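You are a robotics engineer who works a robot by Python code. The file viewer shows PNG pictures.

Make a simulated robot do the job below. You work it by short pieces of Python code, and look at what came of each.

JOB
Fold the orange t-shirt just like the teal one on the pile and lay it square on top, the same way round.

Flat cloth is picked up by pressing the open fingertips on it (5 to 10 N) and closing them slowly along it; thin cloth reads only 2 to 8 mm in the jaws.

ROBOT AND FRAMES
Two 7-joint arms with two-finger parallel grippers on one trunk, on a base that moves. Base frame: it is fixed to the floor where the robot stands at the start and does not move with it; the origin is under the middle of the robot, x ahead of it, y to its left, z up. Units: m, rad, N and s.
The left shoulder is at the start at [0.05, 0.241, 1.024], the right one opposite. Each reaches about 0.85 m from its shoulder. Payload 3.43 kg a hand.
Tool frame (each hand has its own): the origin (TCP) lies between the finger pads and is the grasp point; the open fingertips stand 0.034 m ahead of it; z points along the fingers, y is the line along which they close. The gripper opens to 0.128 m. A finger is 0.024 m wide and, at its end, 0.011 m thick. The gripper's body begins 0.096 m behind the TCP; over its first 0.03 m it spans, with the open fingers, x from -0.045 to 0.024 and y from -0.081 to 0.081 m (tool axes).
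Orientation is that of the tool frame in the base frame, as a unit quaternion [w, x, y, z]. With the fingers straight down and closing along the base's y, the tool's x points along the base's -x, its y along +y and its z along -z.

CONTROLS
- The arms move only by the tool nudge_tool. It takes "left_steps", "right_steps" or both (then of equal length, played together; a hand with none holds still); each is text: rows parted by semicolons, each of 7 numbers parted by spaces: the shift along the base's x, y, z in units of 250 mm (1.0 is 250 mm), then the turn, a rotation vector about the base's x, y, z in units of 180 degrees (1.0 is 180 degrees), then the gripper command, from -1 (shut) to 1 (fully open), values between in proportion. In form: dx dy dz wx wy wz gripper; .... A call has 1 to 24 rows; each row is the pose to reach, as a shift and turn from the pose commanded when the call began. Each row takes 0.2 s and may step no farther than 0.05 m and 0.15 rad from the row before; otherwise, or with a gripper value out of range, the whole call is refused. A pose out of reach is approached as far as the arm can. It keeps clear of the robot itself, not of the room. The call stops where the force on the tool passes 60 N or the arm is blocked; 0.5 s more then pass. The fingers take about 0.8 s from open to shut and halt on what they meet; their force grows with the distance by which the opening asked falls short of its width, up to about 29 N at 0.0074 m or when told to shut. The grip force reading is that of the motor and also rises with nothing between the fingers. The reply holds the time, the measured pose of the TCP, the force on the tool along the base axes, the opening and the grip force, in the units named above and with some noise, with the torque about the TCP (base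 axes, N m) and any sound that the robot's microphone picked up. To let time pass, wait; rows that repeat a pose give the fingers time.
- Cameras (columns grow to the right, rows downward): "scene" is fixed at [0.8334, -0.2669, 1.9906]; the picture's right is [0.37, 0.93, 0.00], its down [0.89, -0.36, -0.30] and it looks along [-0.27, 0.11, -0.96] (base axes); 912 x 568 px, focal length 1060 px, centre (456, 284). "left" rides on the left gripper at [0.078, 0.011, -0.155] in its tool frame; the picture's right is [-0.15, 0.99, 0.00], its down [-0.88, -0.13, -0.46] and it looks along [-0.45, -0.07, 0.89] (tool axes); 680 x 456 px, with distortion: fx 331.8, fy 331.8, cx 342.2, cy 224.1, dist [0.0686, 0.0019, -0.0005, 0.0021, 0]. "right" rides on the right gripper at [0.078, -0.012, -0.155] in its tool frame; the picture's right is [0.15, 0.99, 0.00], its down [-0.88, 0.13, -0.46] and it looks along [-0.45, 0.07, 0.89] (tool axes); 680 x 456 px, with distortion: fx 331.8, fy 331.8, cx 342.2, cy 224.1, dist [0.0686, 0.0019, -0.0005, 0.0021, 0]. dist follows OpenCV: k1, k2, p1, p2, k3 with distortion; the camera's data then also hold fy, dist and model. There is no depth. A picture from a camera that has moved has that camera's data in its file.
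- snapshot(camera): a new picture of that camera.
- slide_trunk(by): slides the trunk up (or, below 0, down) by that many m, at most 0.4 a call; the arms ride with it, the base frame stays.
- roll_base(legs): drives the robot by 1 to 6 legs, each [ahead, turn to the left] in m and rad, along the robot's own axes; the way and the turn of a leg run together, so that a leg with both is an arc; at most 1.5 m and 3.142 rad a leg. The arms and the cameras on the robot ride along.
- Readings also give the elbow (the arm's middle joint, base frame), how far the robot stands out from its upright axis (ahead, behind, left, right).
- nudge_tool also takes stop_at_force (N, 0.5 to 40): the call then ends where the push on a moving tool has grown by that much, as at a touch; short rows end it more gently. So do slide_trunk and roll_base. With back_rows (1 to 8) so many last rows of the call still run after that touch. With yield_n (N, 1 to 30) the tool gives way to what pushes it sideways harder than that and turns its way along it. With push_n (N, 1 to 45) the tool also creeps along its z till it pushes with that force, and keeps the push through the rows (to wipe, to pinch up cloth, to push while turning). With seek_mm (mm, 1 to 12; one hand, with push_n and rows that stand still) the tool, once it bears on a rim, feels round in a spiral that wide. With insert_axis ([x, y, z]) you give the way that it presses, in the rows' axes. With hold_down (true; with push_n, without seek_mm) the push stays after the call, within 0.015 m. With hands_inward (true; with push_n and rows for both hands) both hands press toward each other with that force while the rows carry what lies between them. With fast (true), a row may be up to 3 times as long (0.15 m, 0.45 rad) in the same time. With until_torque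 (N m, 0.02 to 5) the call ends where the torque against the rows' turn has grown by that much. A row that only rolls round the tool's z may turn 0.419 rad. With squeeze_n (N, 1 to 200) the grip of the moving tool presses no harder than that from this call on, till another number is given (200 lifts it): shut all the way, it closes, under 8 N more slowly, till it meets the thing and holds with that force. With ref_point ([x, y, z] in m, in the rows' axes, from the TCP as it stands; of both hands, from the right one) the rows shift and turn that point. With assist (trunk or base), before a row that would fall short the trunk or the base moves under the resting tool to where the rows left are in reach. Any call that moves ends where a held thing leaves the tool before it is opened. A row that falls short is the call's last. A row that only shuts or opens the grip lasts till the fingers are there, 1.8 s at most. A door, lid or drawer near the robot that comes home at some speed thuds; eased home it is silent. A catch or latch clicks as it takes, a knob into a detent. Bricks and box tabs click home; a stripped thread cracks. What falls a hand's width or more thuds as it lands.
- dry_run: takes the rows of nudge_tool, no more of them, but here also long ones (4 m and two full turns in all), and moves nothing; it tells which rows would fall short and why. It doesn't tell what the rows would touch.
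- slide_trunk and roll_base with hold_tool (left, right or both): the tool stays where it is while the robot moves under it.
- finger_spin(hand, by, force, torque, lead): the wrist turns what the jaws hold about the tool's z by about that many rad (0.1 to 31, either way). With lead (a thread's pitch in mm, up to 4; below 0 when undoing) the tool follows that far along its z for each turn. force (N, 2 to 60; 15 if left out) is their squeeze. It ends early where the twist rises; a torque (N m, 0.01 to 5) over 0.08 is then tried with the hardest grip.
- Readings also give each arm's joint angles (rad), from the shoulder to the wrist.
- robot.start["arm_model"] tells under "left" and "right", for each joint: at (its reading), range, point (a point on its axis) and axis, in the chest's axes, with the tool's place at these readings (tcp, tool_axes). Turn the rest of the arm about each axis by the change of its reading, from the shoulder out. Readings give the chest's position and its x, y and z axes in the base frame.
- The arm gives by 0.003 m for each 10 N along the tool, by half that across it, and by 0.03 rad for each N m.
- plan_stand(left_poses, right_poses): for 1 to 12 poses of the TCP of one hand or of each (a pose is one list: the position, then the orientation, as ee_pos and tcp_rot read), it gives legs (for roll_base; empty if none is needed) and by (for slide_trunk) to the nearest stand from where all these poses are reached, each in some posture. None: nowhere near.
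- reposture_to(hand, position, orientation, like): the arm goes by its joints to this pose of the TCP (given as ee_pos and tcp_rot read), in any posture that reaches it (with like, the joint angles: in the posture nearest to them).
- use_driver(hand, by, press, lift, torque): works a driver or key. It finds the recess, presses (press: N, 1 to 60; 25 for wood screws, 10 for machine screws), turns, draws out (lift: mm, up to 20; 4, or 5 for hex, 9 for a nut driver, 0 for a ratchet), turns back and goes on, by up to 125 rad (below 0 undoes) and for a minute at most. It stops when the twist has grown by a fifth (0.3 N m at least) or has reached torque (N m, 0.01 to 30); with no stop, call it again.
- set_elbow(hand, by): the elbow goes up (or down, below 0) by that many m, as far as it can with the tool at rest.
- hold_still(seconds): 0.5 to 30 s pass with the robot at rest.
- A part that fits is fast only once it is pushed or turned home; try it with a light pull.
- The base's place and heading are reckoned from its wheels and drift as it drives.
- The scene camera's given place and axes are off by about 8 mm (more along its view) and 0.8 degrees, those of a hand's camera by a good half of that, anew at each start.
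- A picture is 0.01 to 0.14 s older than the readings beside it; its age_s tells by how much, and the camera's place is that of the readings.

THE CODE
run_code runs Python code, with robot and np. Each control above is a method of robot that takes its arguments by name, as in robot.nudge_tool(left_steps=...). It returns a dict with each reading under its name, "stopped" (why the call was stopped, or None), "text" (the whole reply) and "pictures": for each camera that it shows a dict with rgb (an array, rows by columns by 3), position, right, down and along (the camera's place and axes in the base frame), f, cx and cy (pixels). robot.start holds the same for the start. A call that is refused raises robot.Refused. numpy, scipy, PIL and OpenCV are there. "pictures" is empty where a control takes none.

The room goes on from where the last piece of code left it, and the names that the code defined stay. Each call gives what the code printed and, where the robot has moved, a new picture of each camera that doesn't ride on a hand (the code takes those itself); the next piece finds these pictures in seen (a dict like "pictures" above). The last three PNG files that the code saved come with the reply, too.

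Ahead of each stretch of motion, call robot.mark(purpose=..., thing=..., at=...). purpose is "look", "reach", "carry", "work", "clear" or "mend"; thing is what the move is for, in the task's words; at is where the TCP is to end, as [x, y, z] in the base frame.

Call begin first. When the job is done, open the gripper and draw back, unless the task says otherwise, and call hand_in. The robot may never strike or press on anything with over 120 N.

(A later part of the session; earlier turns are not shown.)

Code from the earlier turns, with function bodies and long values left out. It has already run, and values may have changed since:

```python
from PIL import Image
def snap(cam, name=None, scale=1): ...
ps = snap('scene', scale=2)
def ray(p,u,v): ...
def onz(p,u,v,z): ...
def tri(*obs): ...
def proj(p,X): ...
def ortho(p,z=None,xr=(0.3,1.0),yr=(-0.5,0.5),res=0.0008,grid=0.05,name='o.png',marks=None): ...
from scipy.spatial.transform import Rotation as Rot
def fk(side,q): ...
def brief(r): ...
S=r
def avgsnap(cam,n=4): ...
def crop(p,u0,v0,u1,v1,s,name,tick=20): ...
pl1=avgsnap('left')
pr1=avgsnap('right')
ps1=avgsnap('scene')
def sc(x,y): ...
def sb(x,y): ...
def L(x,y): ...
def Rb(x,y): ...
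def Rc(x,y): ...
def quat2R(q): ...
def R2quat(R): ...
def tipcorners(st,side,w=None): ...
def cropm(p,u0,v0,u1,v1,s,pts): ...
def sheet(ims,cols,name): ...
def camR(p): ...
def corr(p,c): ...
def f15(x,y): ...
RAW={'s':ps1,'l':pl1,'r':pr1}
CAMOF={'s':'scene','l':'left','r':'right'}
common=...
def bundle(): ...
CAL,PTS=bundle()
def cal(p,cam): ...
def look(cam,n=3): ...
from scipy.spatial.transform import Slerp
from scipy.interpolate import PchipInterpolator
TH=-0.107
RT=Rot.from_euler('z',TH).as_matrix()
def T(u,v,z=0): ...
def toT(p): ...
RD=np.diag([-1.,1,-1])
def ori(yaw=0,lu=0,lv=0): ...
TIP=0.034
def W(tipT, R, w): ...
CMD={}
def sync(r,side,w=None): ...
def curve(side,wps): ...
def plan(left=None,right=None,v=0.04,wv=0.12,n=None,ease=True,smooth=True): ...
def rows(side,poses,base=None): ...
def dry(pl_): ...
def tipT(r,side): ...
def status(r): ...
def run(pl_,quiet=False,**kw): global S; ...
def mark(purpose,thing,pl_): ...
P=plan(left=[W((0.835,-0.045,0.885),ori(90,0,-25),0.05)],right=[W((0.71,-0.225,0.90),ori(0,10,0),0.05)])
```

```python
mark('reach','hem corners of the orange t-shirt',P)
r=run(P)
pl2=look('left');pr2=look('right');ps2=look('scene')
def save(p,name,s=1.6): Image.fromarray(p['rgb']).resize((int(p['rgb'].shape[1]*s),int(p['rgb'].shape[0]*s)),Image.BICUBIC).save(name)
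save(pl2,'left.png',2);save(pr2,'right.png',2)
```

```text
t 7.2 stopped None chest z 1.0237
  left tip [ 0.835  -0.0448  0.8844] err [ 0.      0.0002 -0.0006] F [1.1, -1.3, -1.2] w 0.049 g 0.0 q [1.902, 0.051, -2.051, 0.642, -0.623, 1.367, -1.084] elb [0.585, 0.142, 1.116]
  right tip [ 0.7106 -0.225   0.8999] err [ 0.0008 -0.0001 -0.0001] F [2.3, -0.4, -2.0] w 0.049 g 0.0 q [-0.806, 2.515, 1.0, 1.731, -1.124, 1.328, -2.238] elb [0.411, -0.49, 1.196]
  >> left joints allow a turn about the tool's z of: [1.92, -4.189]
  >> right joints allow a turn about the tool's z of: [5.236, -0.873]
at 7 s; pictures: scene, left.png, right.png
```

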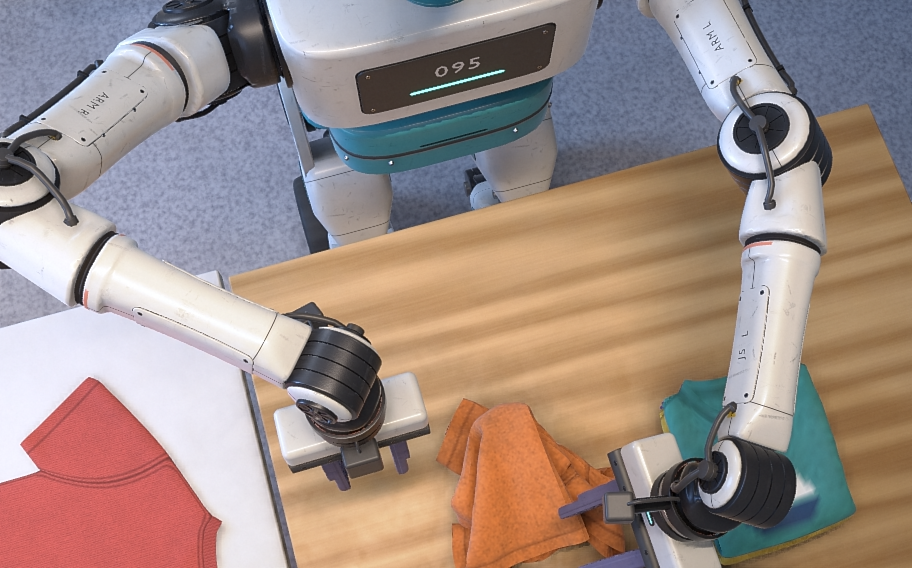

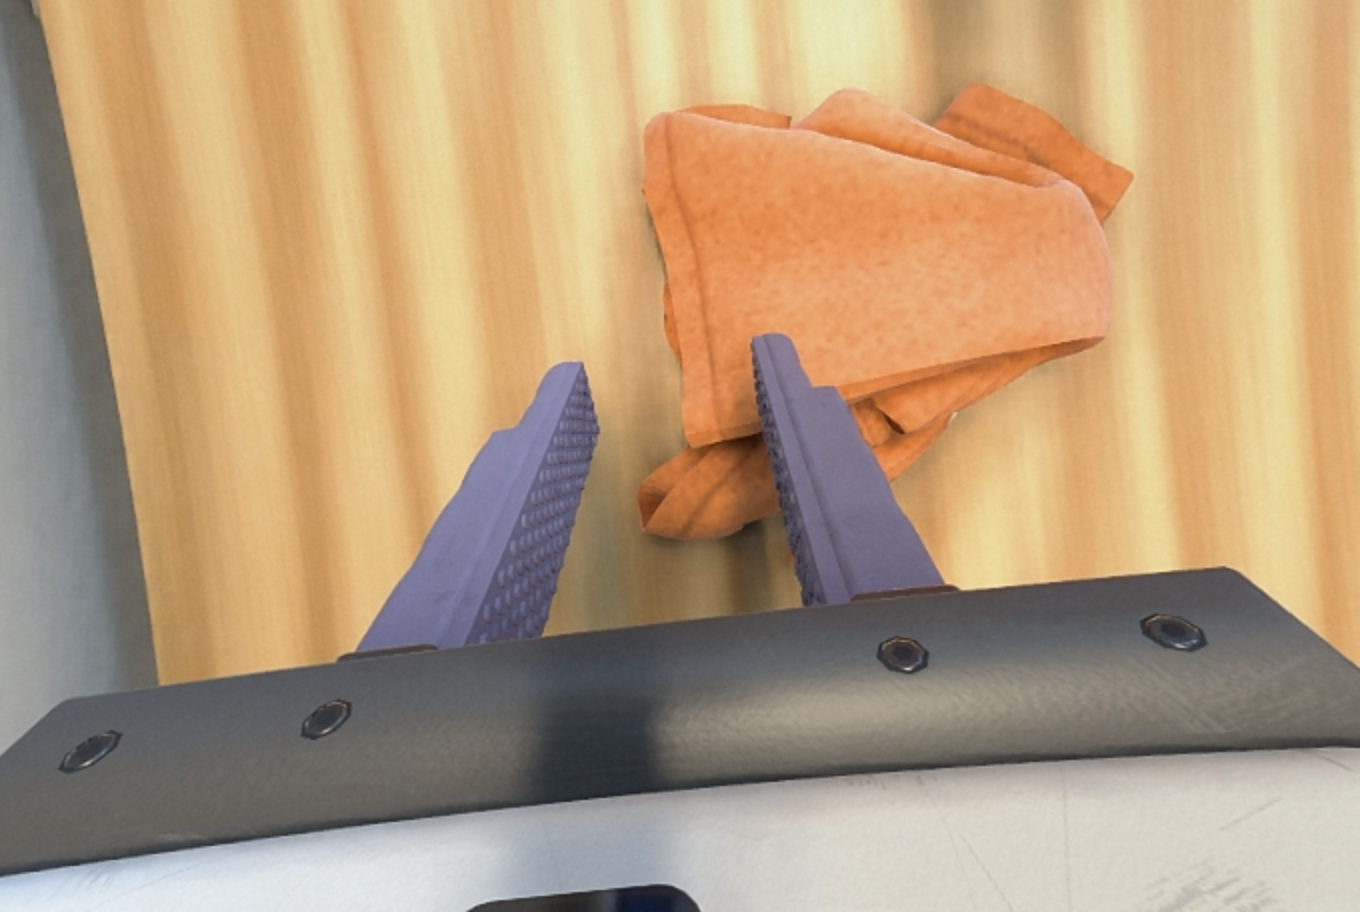

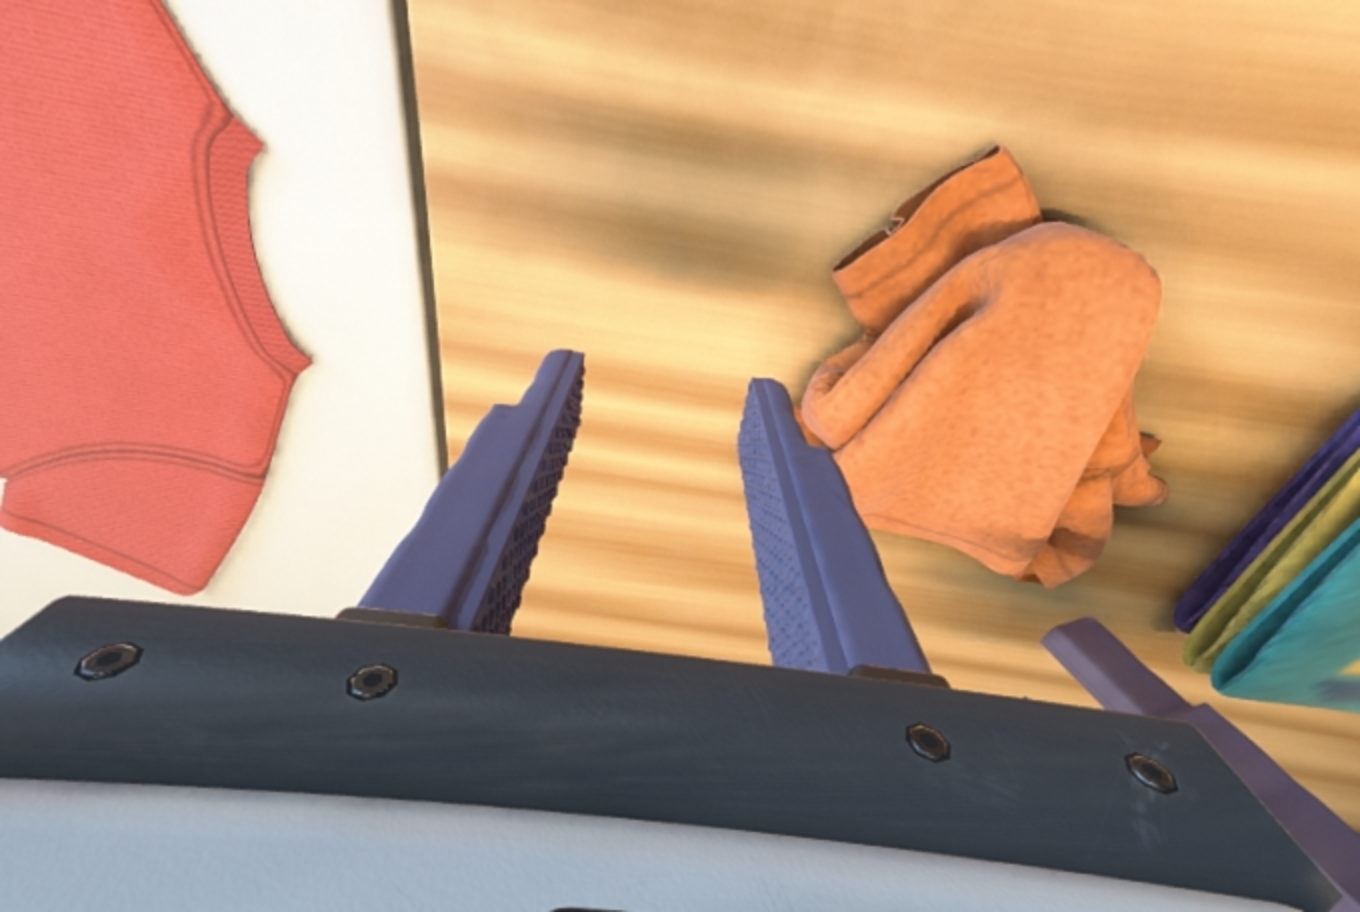

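```python
crop(pl2,300,40,460,280,5,'a.png',10); crop(pr2,480,190,680,370,6,'b.png',10)
c1=cal(pl1,'left'); s1=cal(ps1,'scene'); r1=cal(pr1,'right')
for n,obs in {'A':[(pl2,345.5,222.5),(s1,*sc(847,995)),(c1,*L(788,875))],'slvb':[(pl2,321,264.5),(s1,*sc(1022,1070)),(c1,*L(950,908))],
  'B':[(pl2,395,58),(s1,*sc(162,920)),(r1,*Rb(178,648))],'slv1':[(pl2,566.5,87.5),(s1,*sc(218,292)),(pr2,499.5,72.5)]}.items():
    X,e=tri(*obs); print(n,toT(X),np.round(e,4))
print(toT(onz(pl2,20,0,0.781)),toT(onz(pl2,80,342,0.781)))
```

```text
A [ 0.8356 -0.0235  0.8198] [0.002  0.0008 0.0011]
slvb [0.8619 0.0106 0.8032] [0.0021 0.0006 0.0016]
B [ 0.7766 -0.1597  0.7861] [0.0004 0.0009 0.0007]
slv1 [ 0.6455 -0.1089  0.7914] [0.0011 0.0018 0.0009]
[ 1.0969 -0.2545  0.781 ] [1.1006 0.0557 0.781 ]
at 7 s; pictures: a.png, b.png
```

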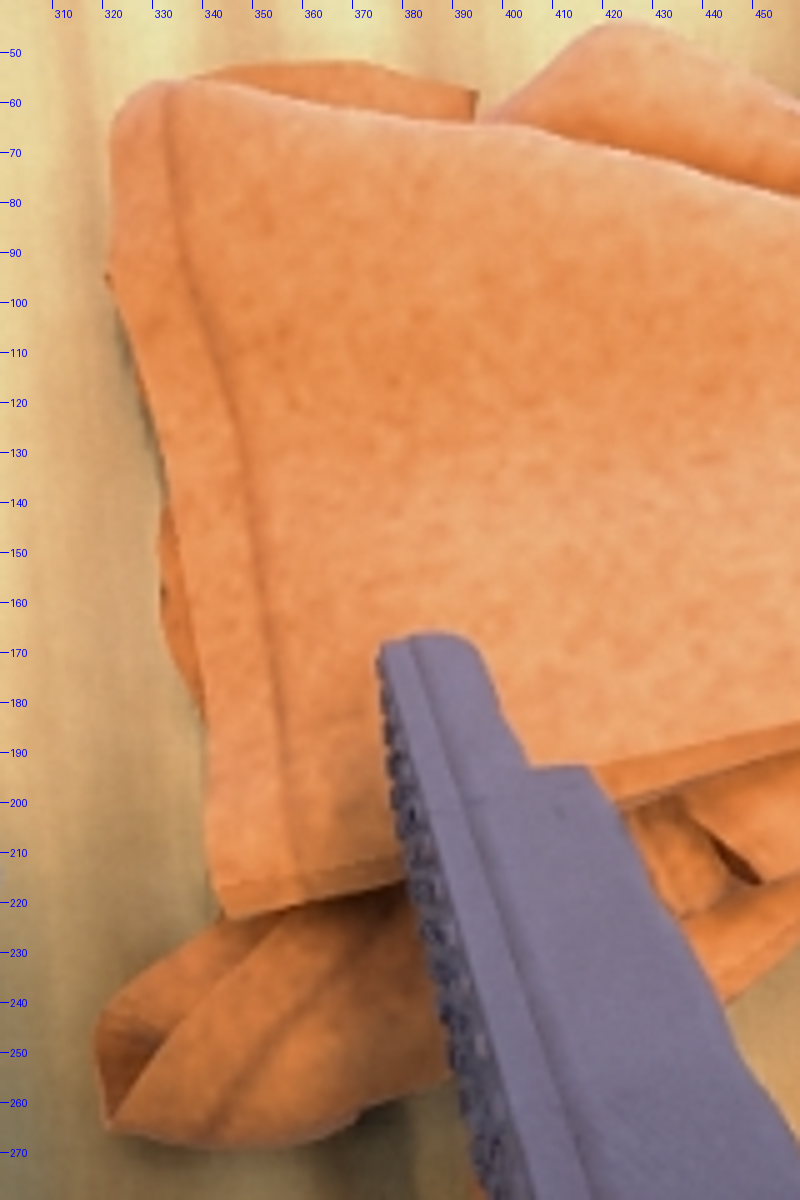

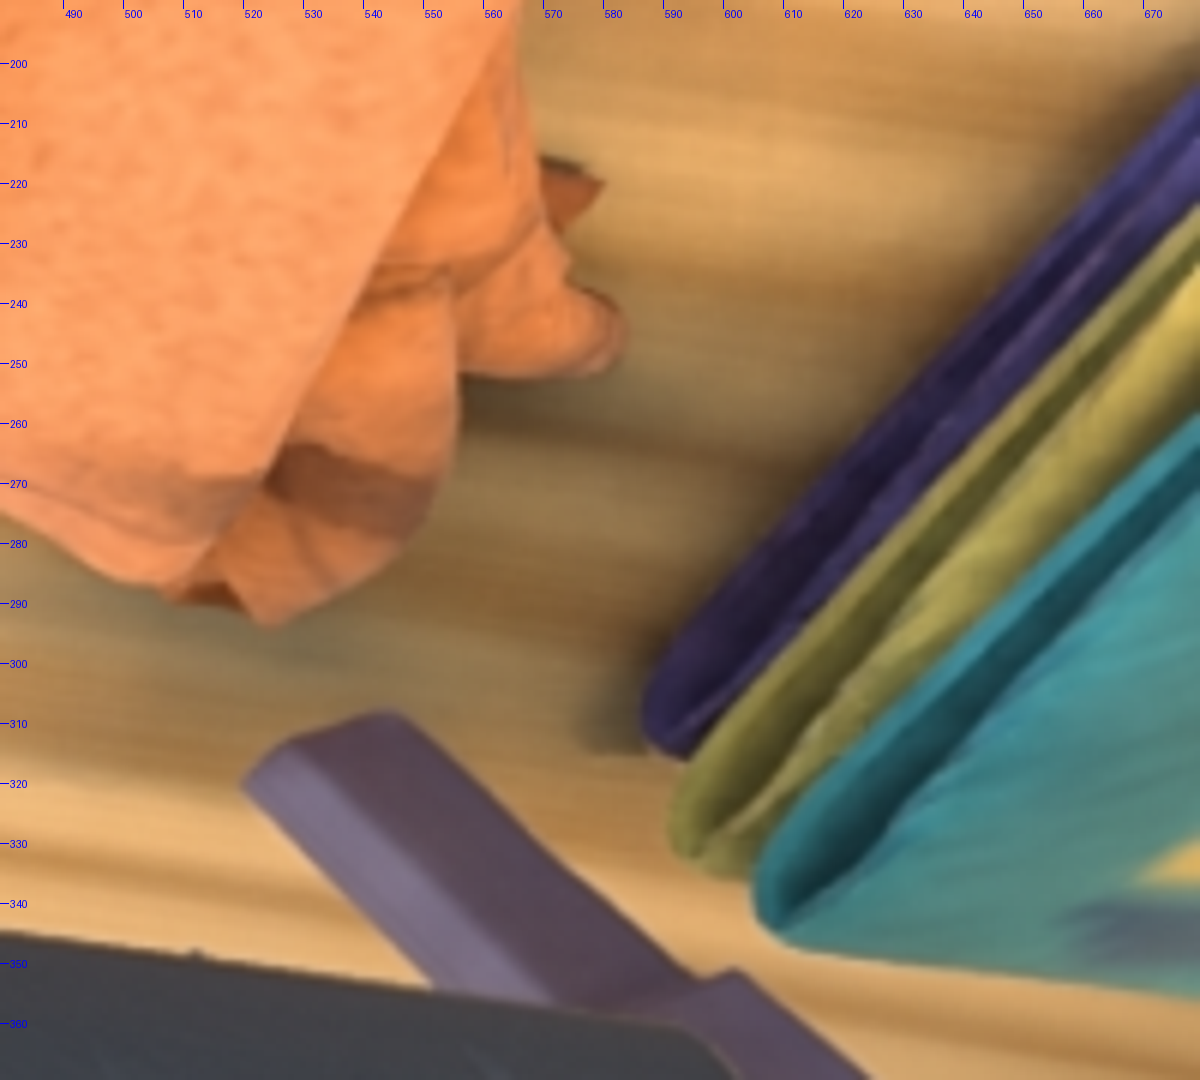

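```python
P=plan(left=[W((0.834,-0.044,0.802),ori(90,0,-25),0.05)],v=0.025)
mark('reach','hem corner of the orange t-shirt',P)
r=run(P)
p=look('left');crop(p,230,60,500,300,4,'a.png');p=look('right');crop(p,440,140,680,370,4,'b.png')
```

```text
t 8.6 stopped None chest z 1.0243
  left tip [ 0.8341 -0.0441  0.8022] err [ 0.0001 -0.0001  0.0002] F [1.7, -0.5, 1.3] w 0.049 g 0.2 q [1.806, 0.086, -2.119, 0.759, -0.625, 1.187, -1.108] elb [0.594, 0.153, 1.087]
  right tip [ 0.7104 -0.225   0.8999] err [ 0.0006  0.     -0.0001] F [2.3, -0.5, -2.0] w 0.049 g 0.0 q [-0.808, 2.515, 1.0, 1.733, -1.124, 1.326, -2.236] elb [0.411, -0.49, 1.197]
  >> left joints allow a turn about the tool's z of: [1.92, -4.189]
at 9 s; pictures: scene, a.png, b.png
```

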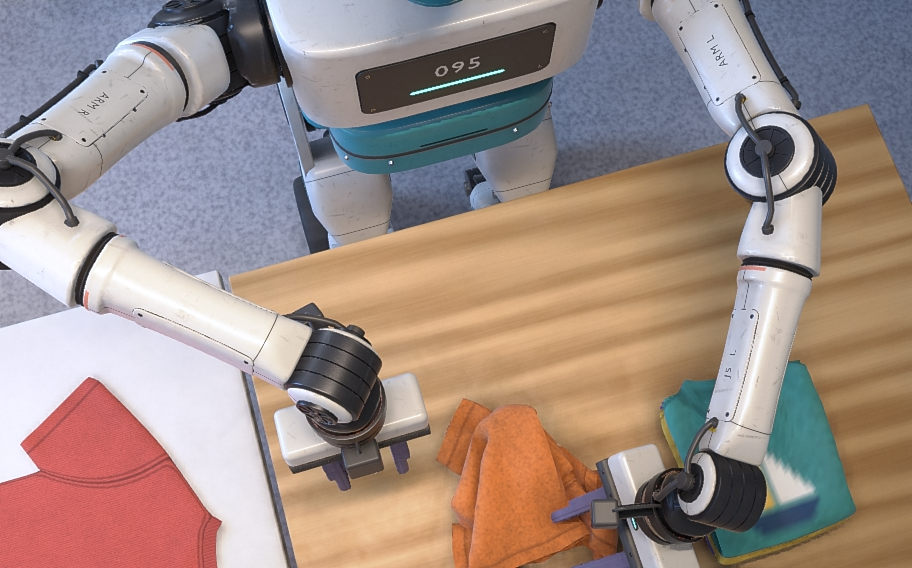

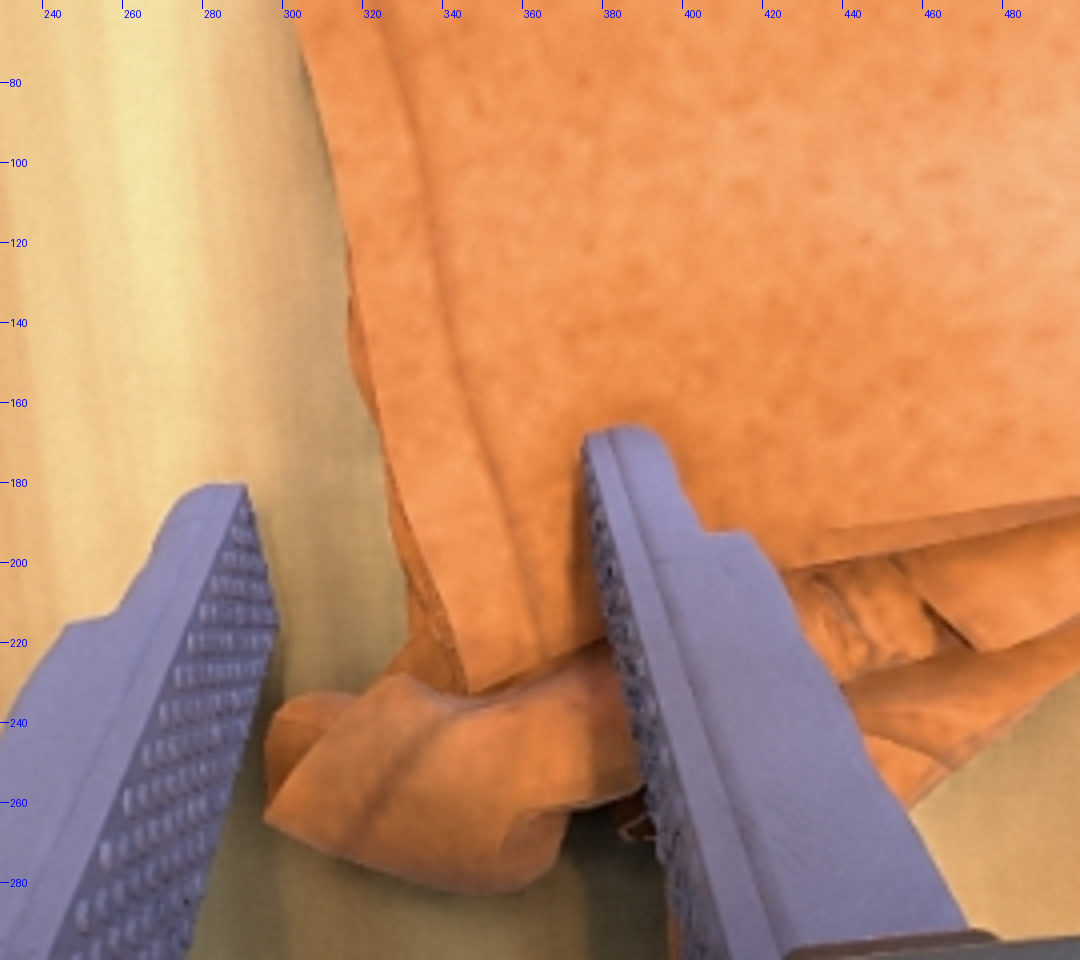

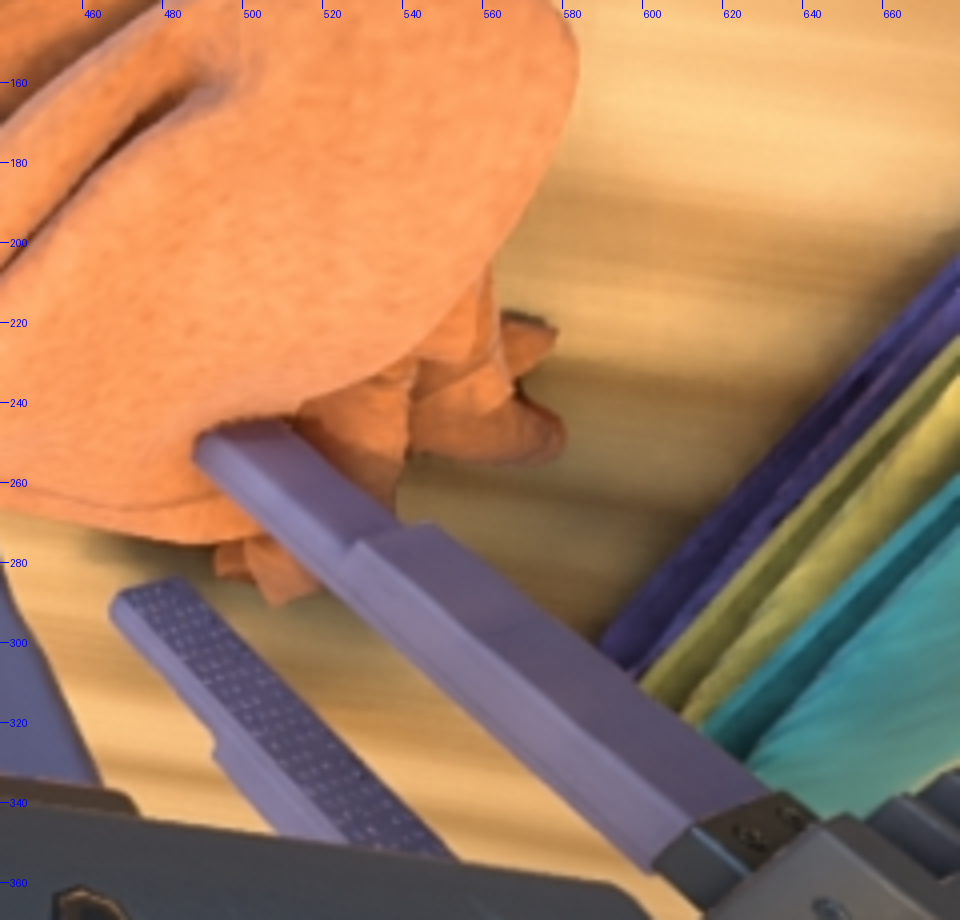

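```python
R=ori(90,0,-25)
P=plan(left=[W((0.828,-0.047,0.797),R,0.036),W((0.817,-0.048,0.797),R,0.0)],n=7,ease=False,smooth=False)
P['left']+= [P['left'][-1]]*3
mark('reach','hem corner of the orange t-shirt',P)
r=run(P)
p=look('left');crop(p,230,60,500,300,4,'a.png');p=look('right');crop(p,440,140,680,370,4,'b.png')
```

```text
t 10.6 stopped None chest z 1.0243
  left tip [ 0.8179 -0.0476  0.7972] err [0.0009 0.0004 0.0002] F [0.6, -1.4, 0.3] w 0.0061 g 4.0 q [1.84, 0.136, -2.128, 0.911, -0.642, 1.107, -1.054] elb [0.593, 0.169, 1.096]
  right tip [ 0.7104 -0.225   0.8999] err [ 0.0006  0.     -0.0001] F [2.3, -0.4, -2.0] w 0.049 g 0.1 q [-0.808, 2.515, 1.0, 1.733, -1.124, 1.326, -2.236] elb [0.411, -0.49, 1.197]
  >> left joints allow a turn about the tool's z of: [2.094, -4.189]
at 12 s; pictures: scene, a.png, b.png
```

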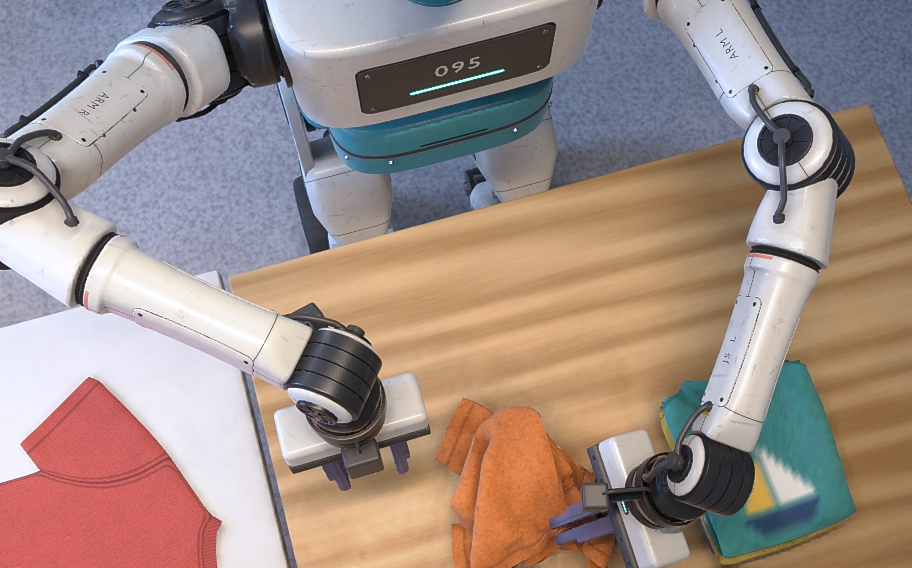

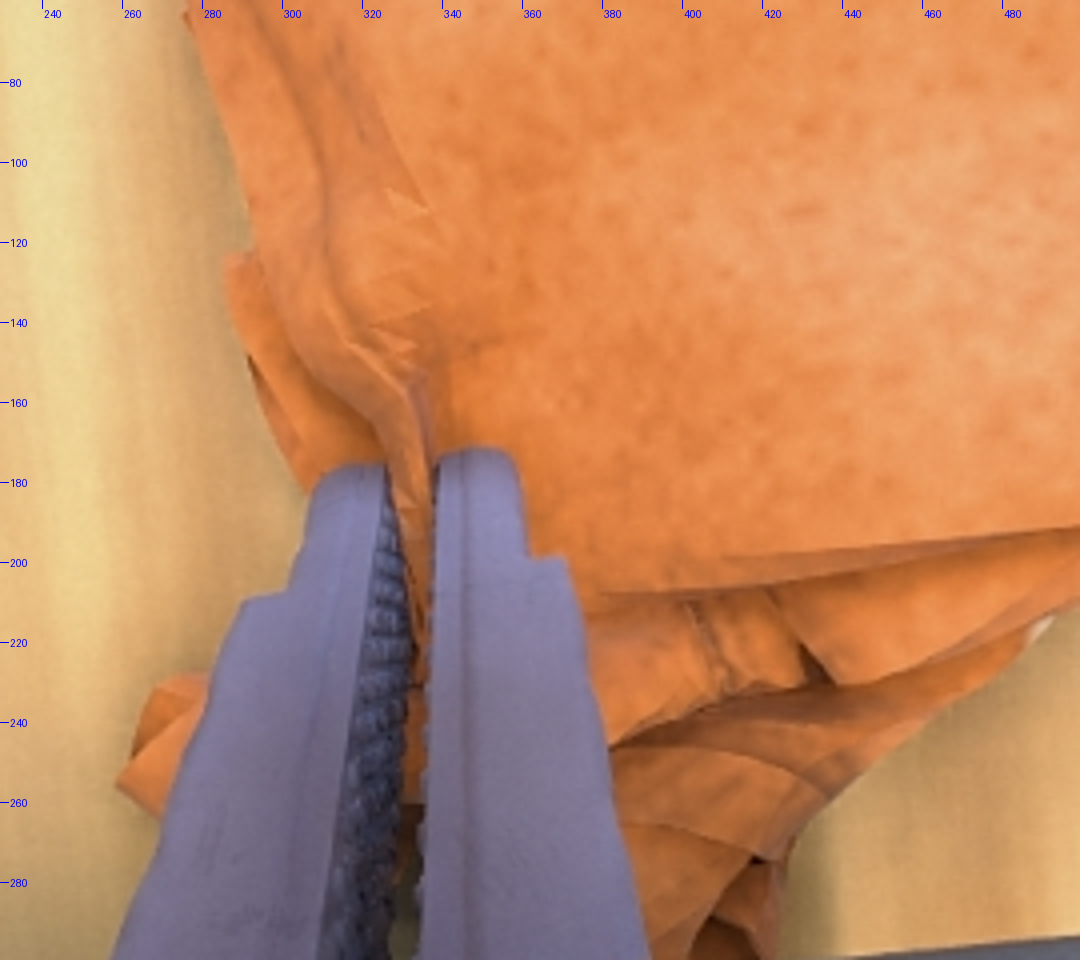

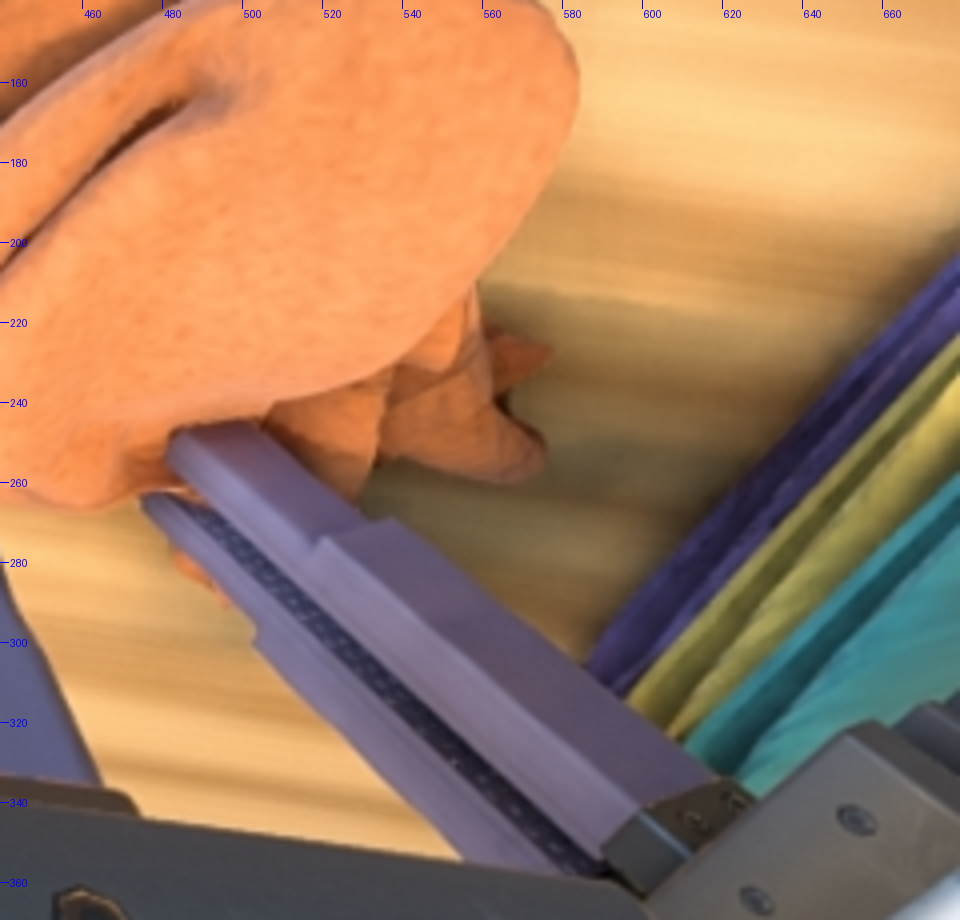

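```python
P=plan(left=[W((0.80,-0.035,0.90),R,0.0)],v=0.02)
P['left']=[CMD['left']]+P['left']
mark('work','orange t-shirt',P)
r=run(P)
pl3=look('left');save(pl3,'left.png',2);pr3=look('right');save(pr3,'right.png',2)
```

```text
t 13.8 stopped None chest z 1.0234
  left tip [ 0.7999 -0.035   0.8998] err [-0.0001  0.0001 -0.0002] F [0.9, -1.6, -1.3] w 0.0061 g 3.9 q [2.033, 0.19, -2.096, 0.974, -0.593, 1.25, -0.99] elb [0.574, 0.188, 1.152]
  right tip [ 0.7105 -0.225   0.8999] err [ 0.0007  0.     -0.0001] F [2.4, -0.4, -2.0] w 0.049 g 0.0 q [-0.806, 2.515, 1.0, 1.731, -1.124, 1.328, -2.238] elb [0.411, -0.49, 1.196]
  >> left joints allow a turn about the tool's z of: [2.094, -4.189]
at 14 s; pictures: scene, left.png, right.png
```

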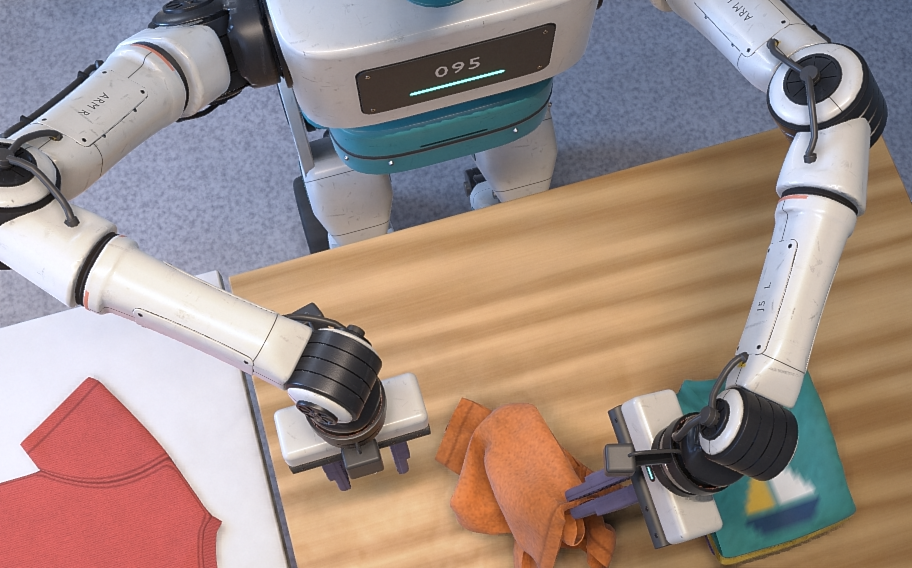

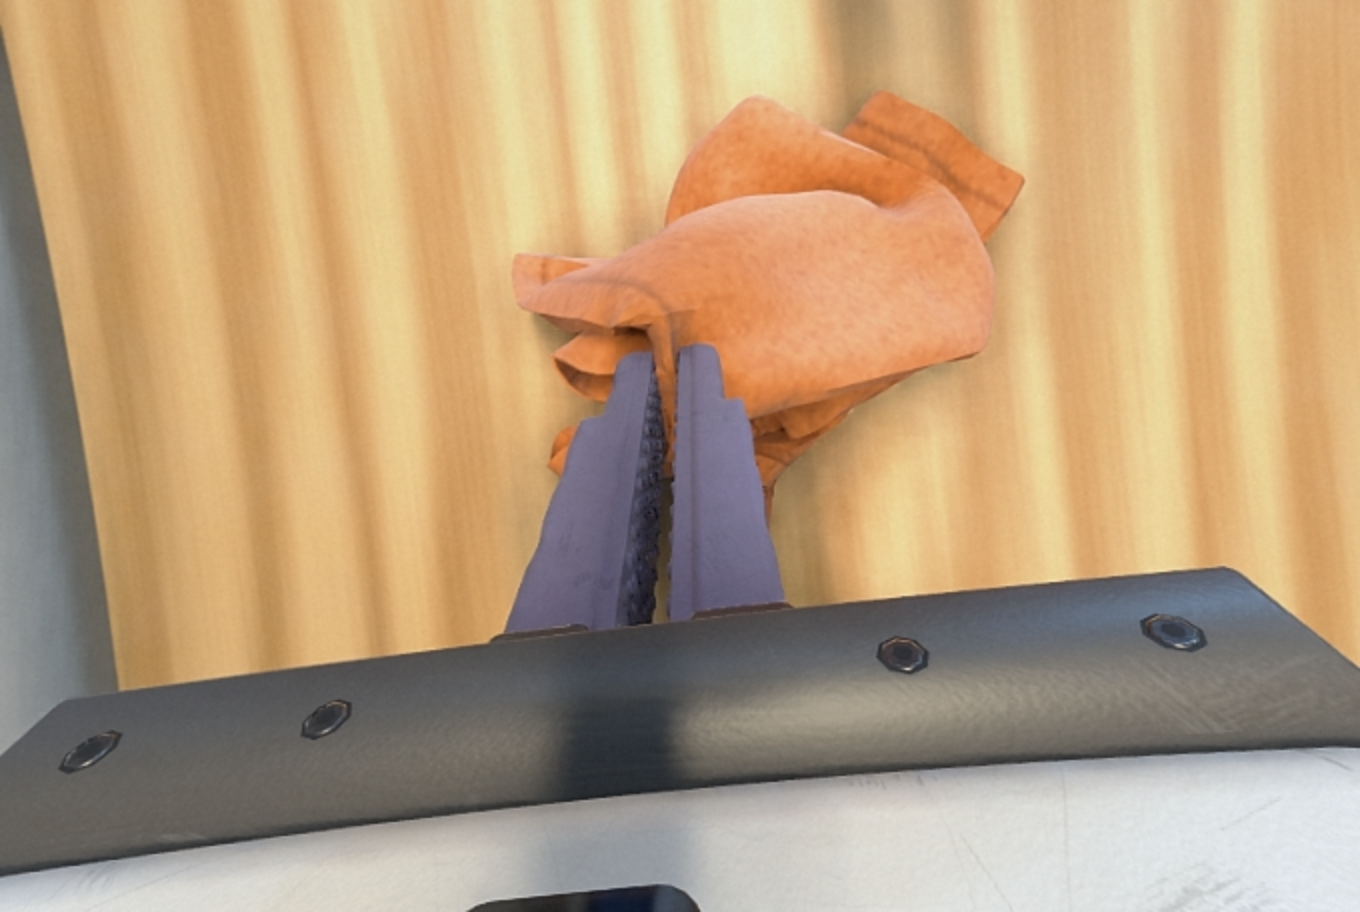

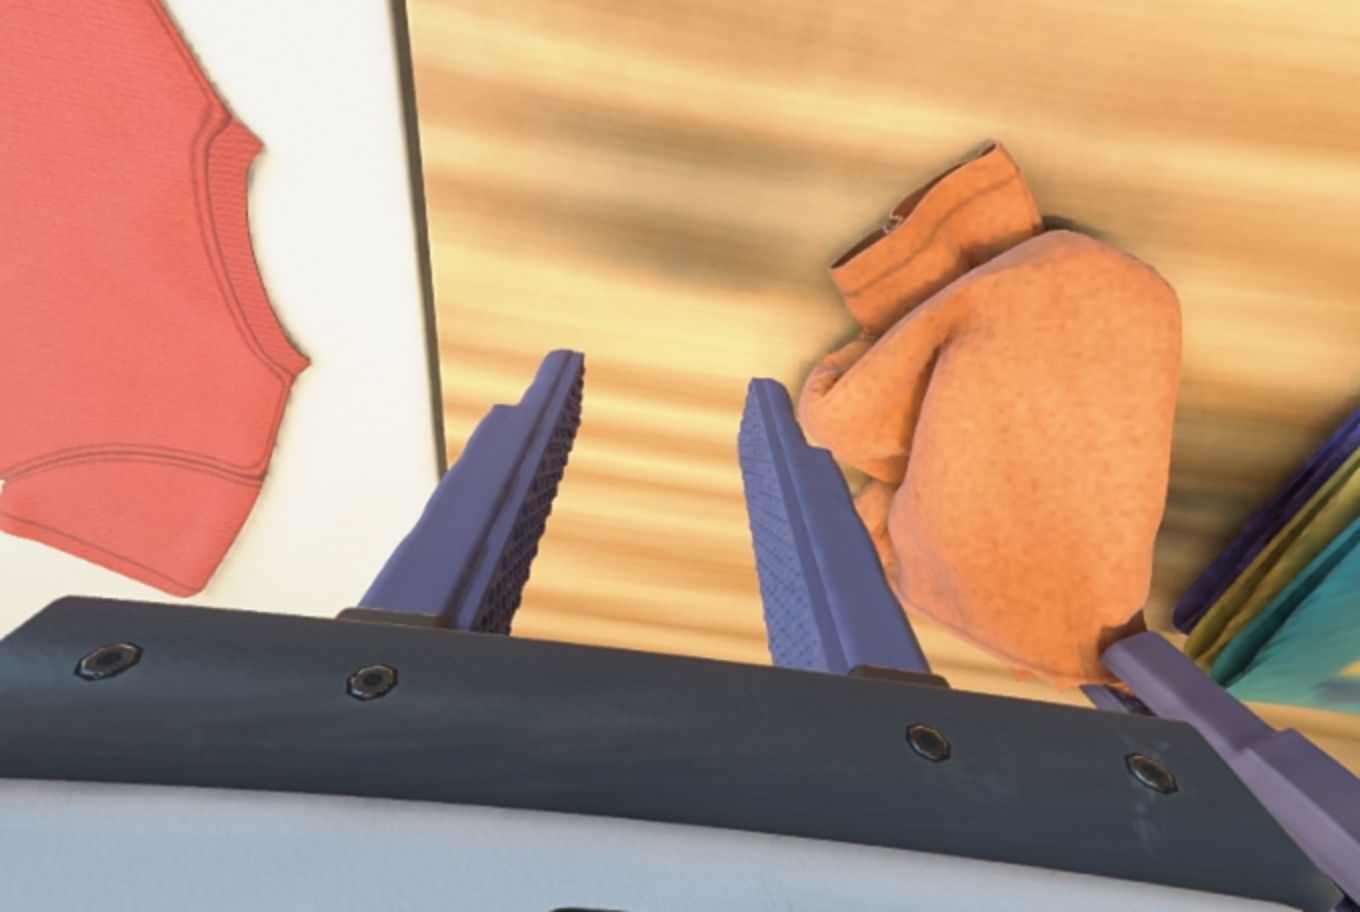

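```python
ps3=look('scene')
crop(ps3,440,440,640,568,6,'a.png',10);crop(pl3,240,90,400,250,7,'b.png',10);crop(pr3,390,190,590,360,6,'c.png',10)
```

```text
at 14 s; pictures: a.png, b.png, c.png
```

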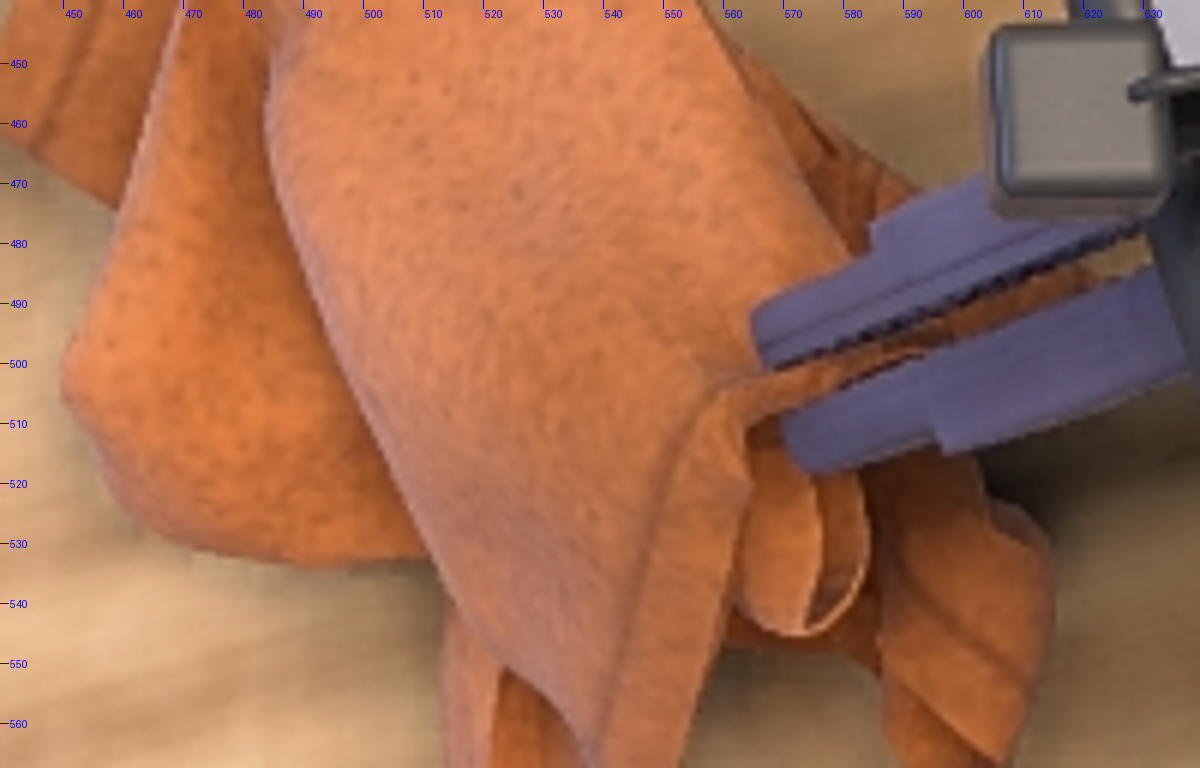

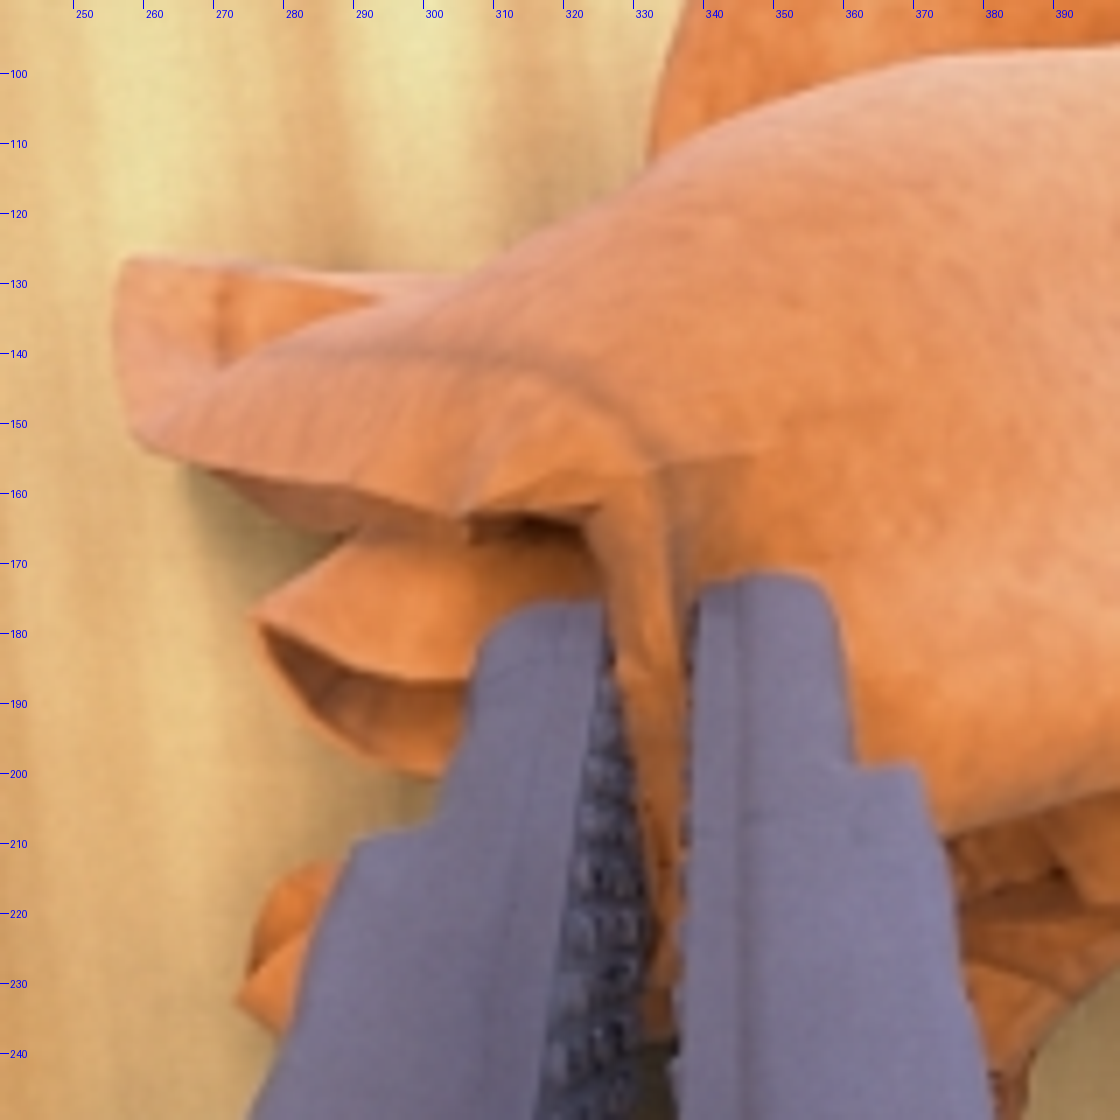

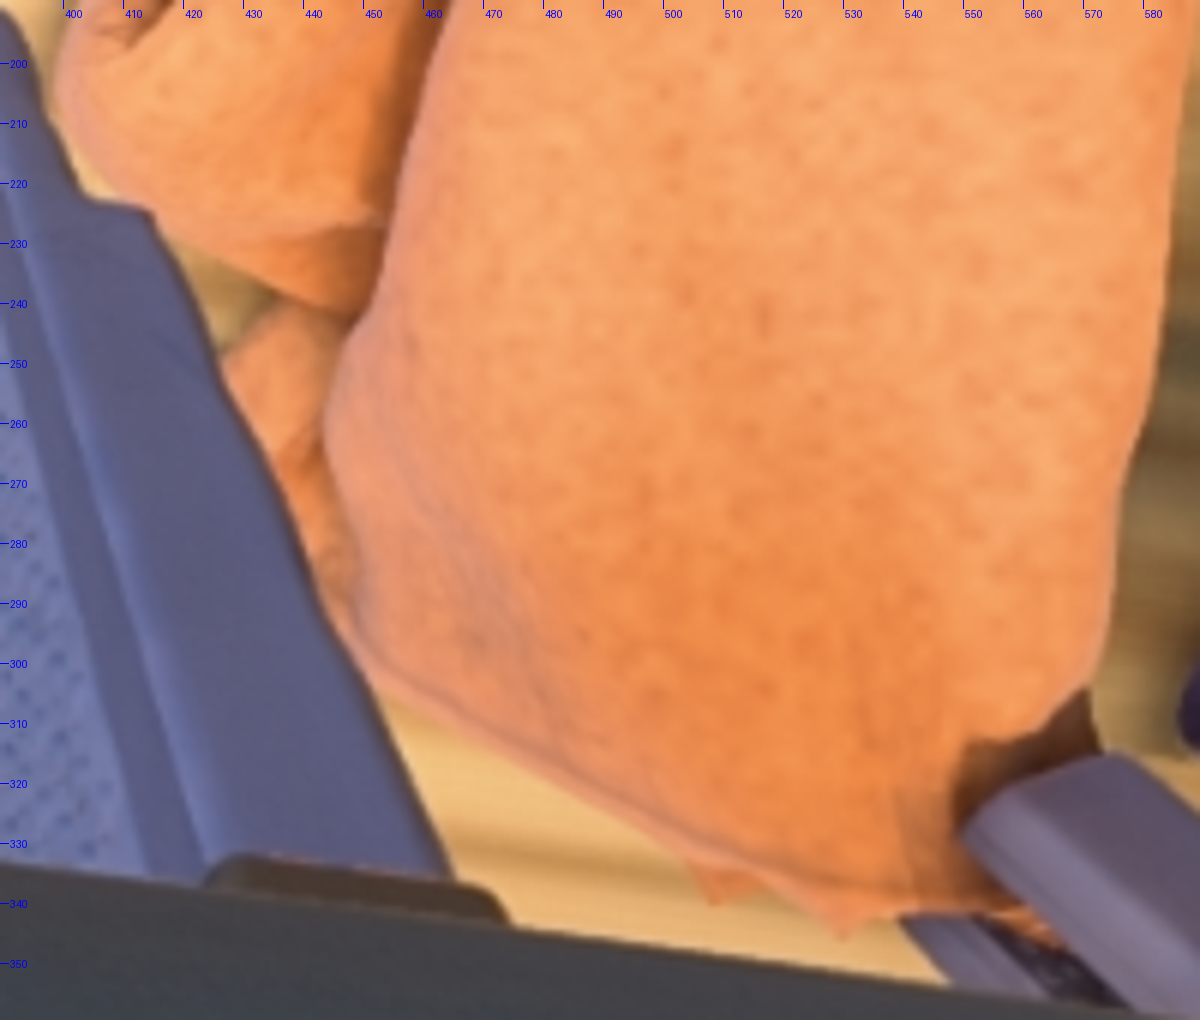

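```python
robot.mark(purpose='work',thing='orange t-shirt',at=[float(x) for x in W((0.76,-0.03,1.19),ori(90,15,-45),0)[0].round(3)])
z0=S['chest position'][2]
r=robot.slide_trunk(by=0.12); S=r
for s in('left','right'): CMD[s]=(CMD[s][0]+np.array([0,0,0.12]),CMD[s][1],CMD[s][2])
status(r)
P=plan(left=[W((0.76,-0.03,1.19),ori(90,15,-45),0.0)],right=[W((0.70,-0.24,1.0),ori(-45,15,20),0.05)],v=0.035)
d=dry(P)
```

```text
t 16.1 stopped None chest z 1.1429
  left tip [ 0.8003 -0.035   1.0185] err [ 0.0004  0.     -0.0015] F [0.1, -1.2, 0.6] w 0.0061 g 4.4 q [2.037, 0.185, -2.108, 0.97, -0.581, 1.248, -0.997] elb [0.574, 0.1869, 1.2719]
  right tip [ 0.7104 -0.2253  1.0193] err [ 0.0006 -0.0003 -0.0007] F [1.3, -0.4, -1.1] w 0.049 g 0.2 q [-0.817, 2.508, 1.014, 1.731, -1.133, 1.337, -2.232] elb [0.412, -0.492, 1.313]
10 rows: every row is in reach
at 16 s; pictures: scene
```

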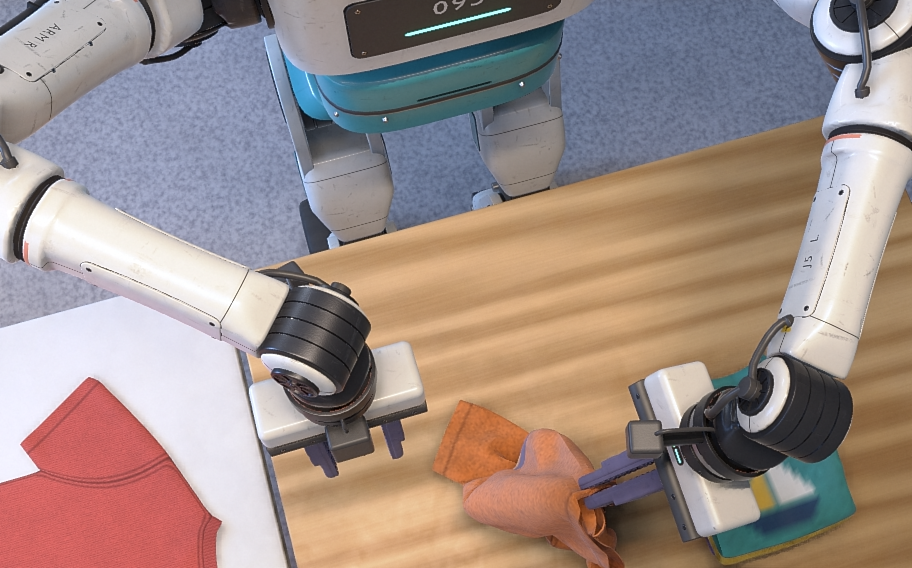

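```python
P=plan(left=[W((0.74,-0.04,1.19),ori(90,15,-45),0.0)],right=[W((0.68,-0.25,1.0),ori(-45,20,30),0.05)],v=0.03)
mark('work','orange t-shirt',P)
r=run(P)
pl4=look('left');save(pl4,'left.png',2);pr4=look('right');save(pr4,'right.png',2);ps4=look('scene')
```

```text
t 18.9 stopped None chest z 1.1435
  left tip [ 0.74   -0.0394  1.1903] err [0.0001 0.0006 0.0003] F [1.9, -3.1, -1.4] w 0.0059 g 3.8 q [2.351, 0.578, -1.97, 1.513, -0.572, 0.932, -0.827] elb [0.505, 0.309, 1.328]
  right tip [ 0.6807 -0.25    1.0002] err [ 0.0006 -0.      0.0002] F [1.3, 1.7, -1.5] w 0.049 g 0.0 q [-0.752, 1.901, 0.885, 2.049, -1.119, 0.951, -1.705] elb [0.29, -0.597, 1.219]
  >> left joints allow a turn about the tool's z of: [2.443, -4.363]
  >> right joints allow a turn about the tool's z of: [5.585, -1.222]
at 21 s; pictures: scene, left.png, right.png
```

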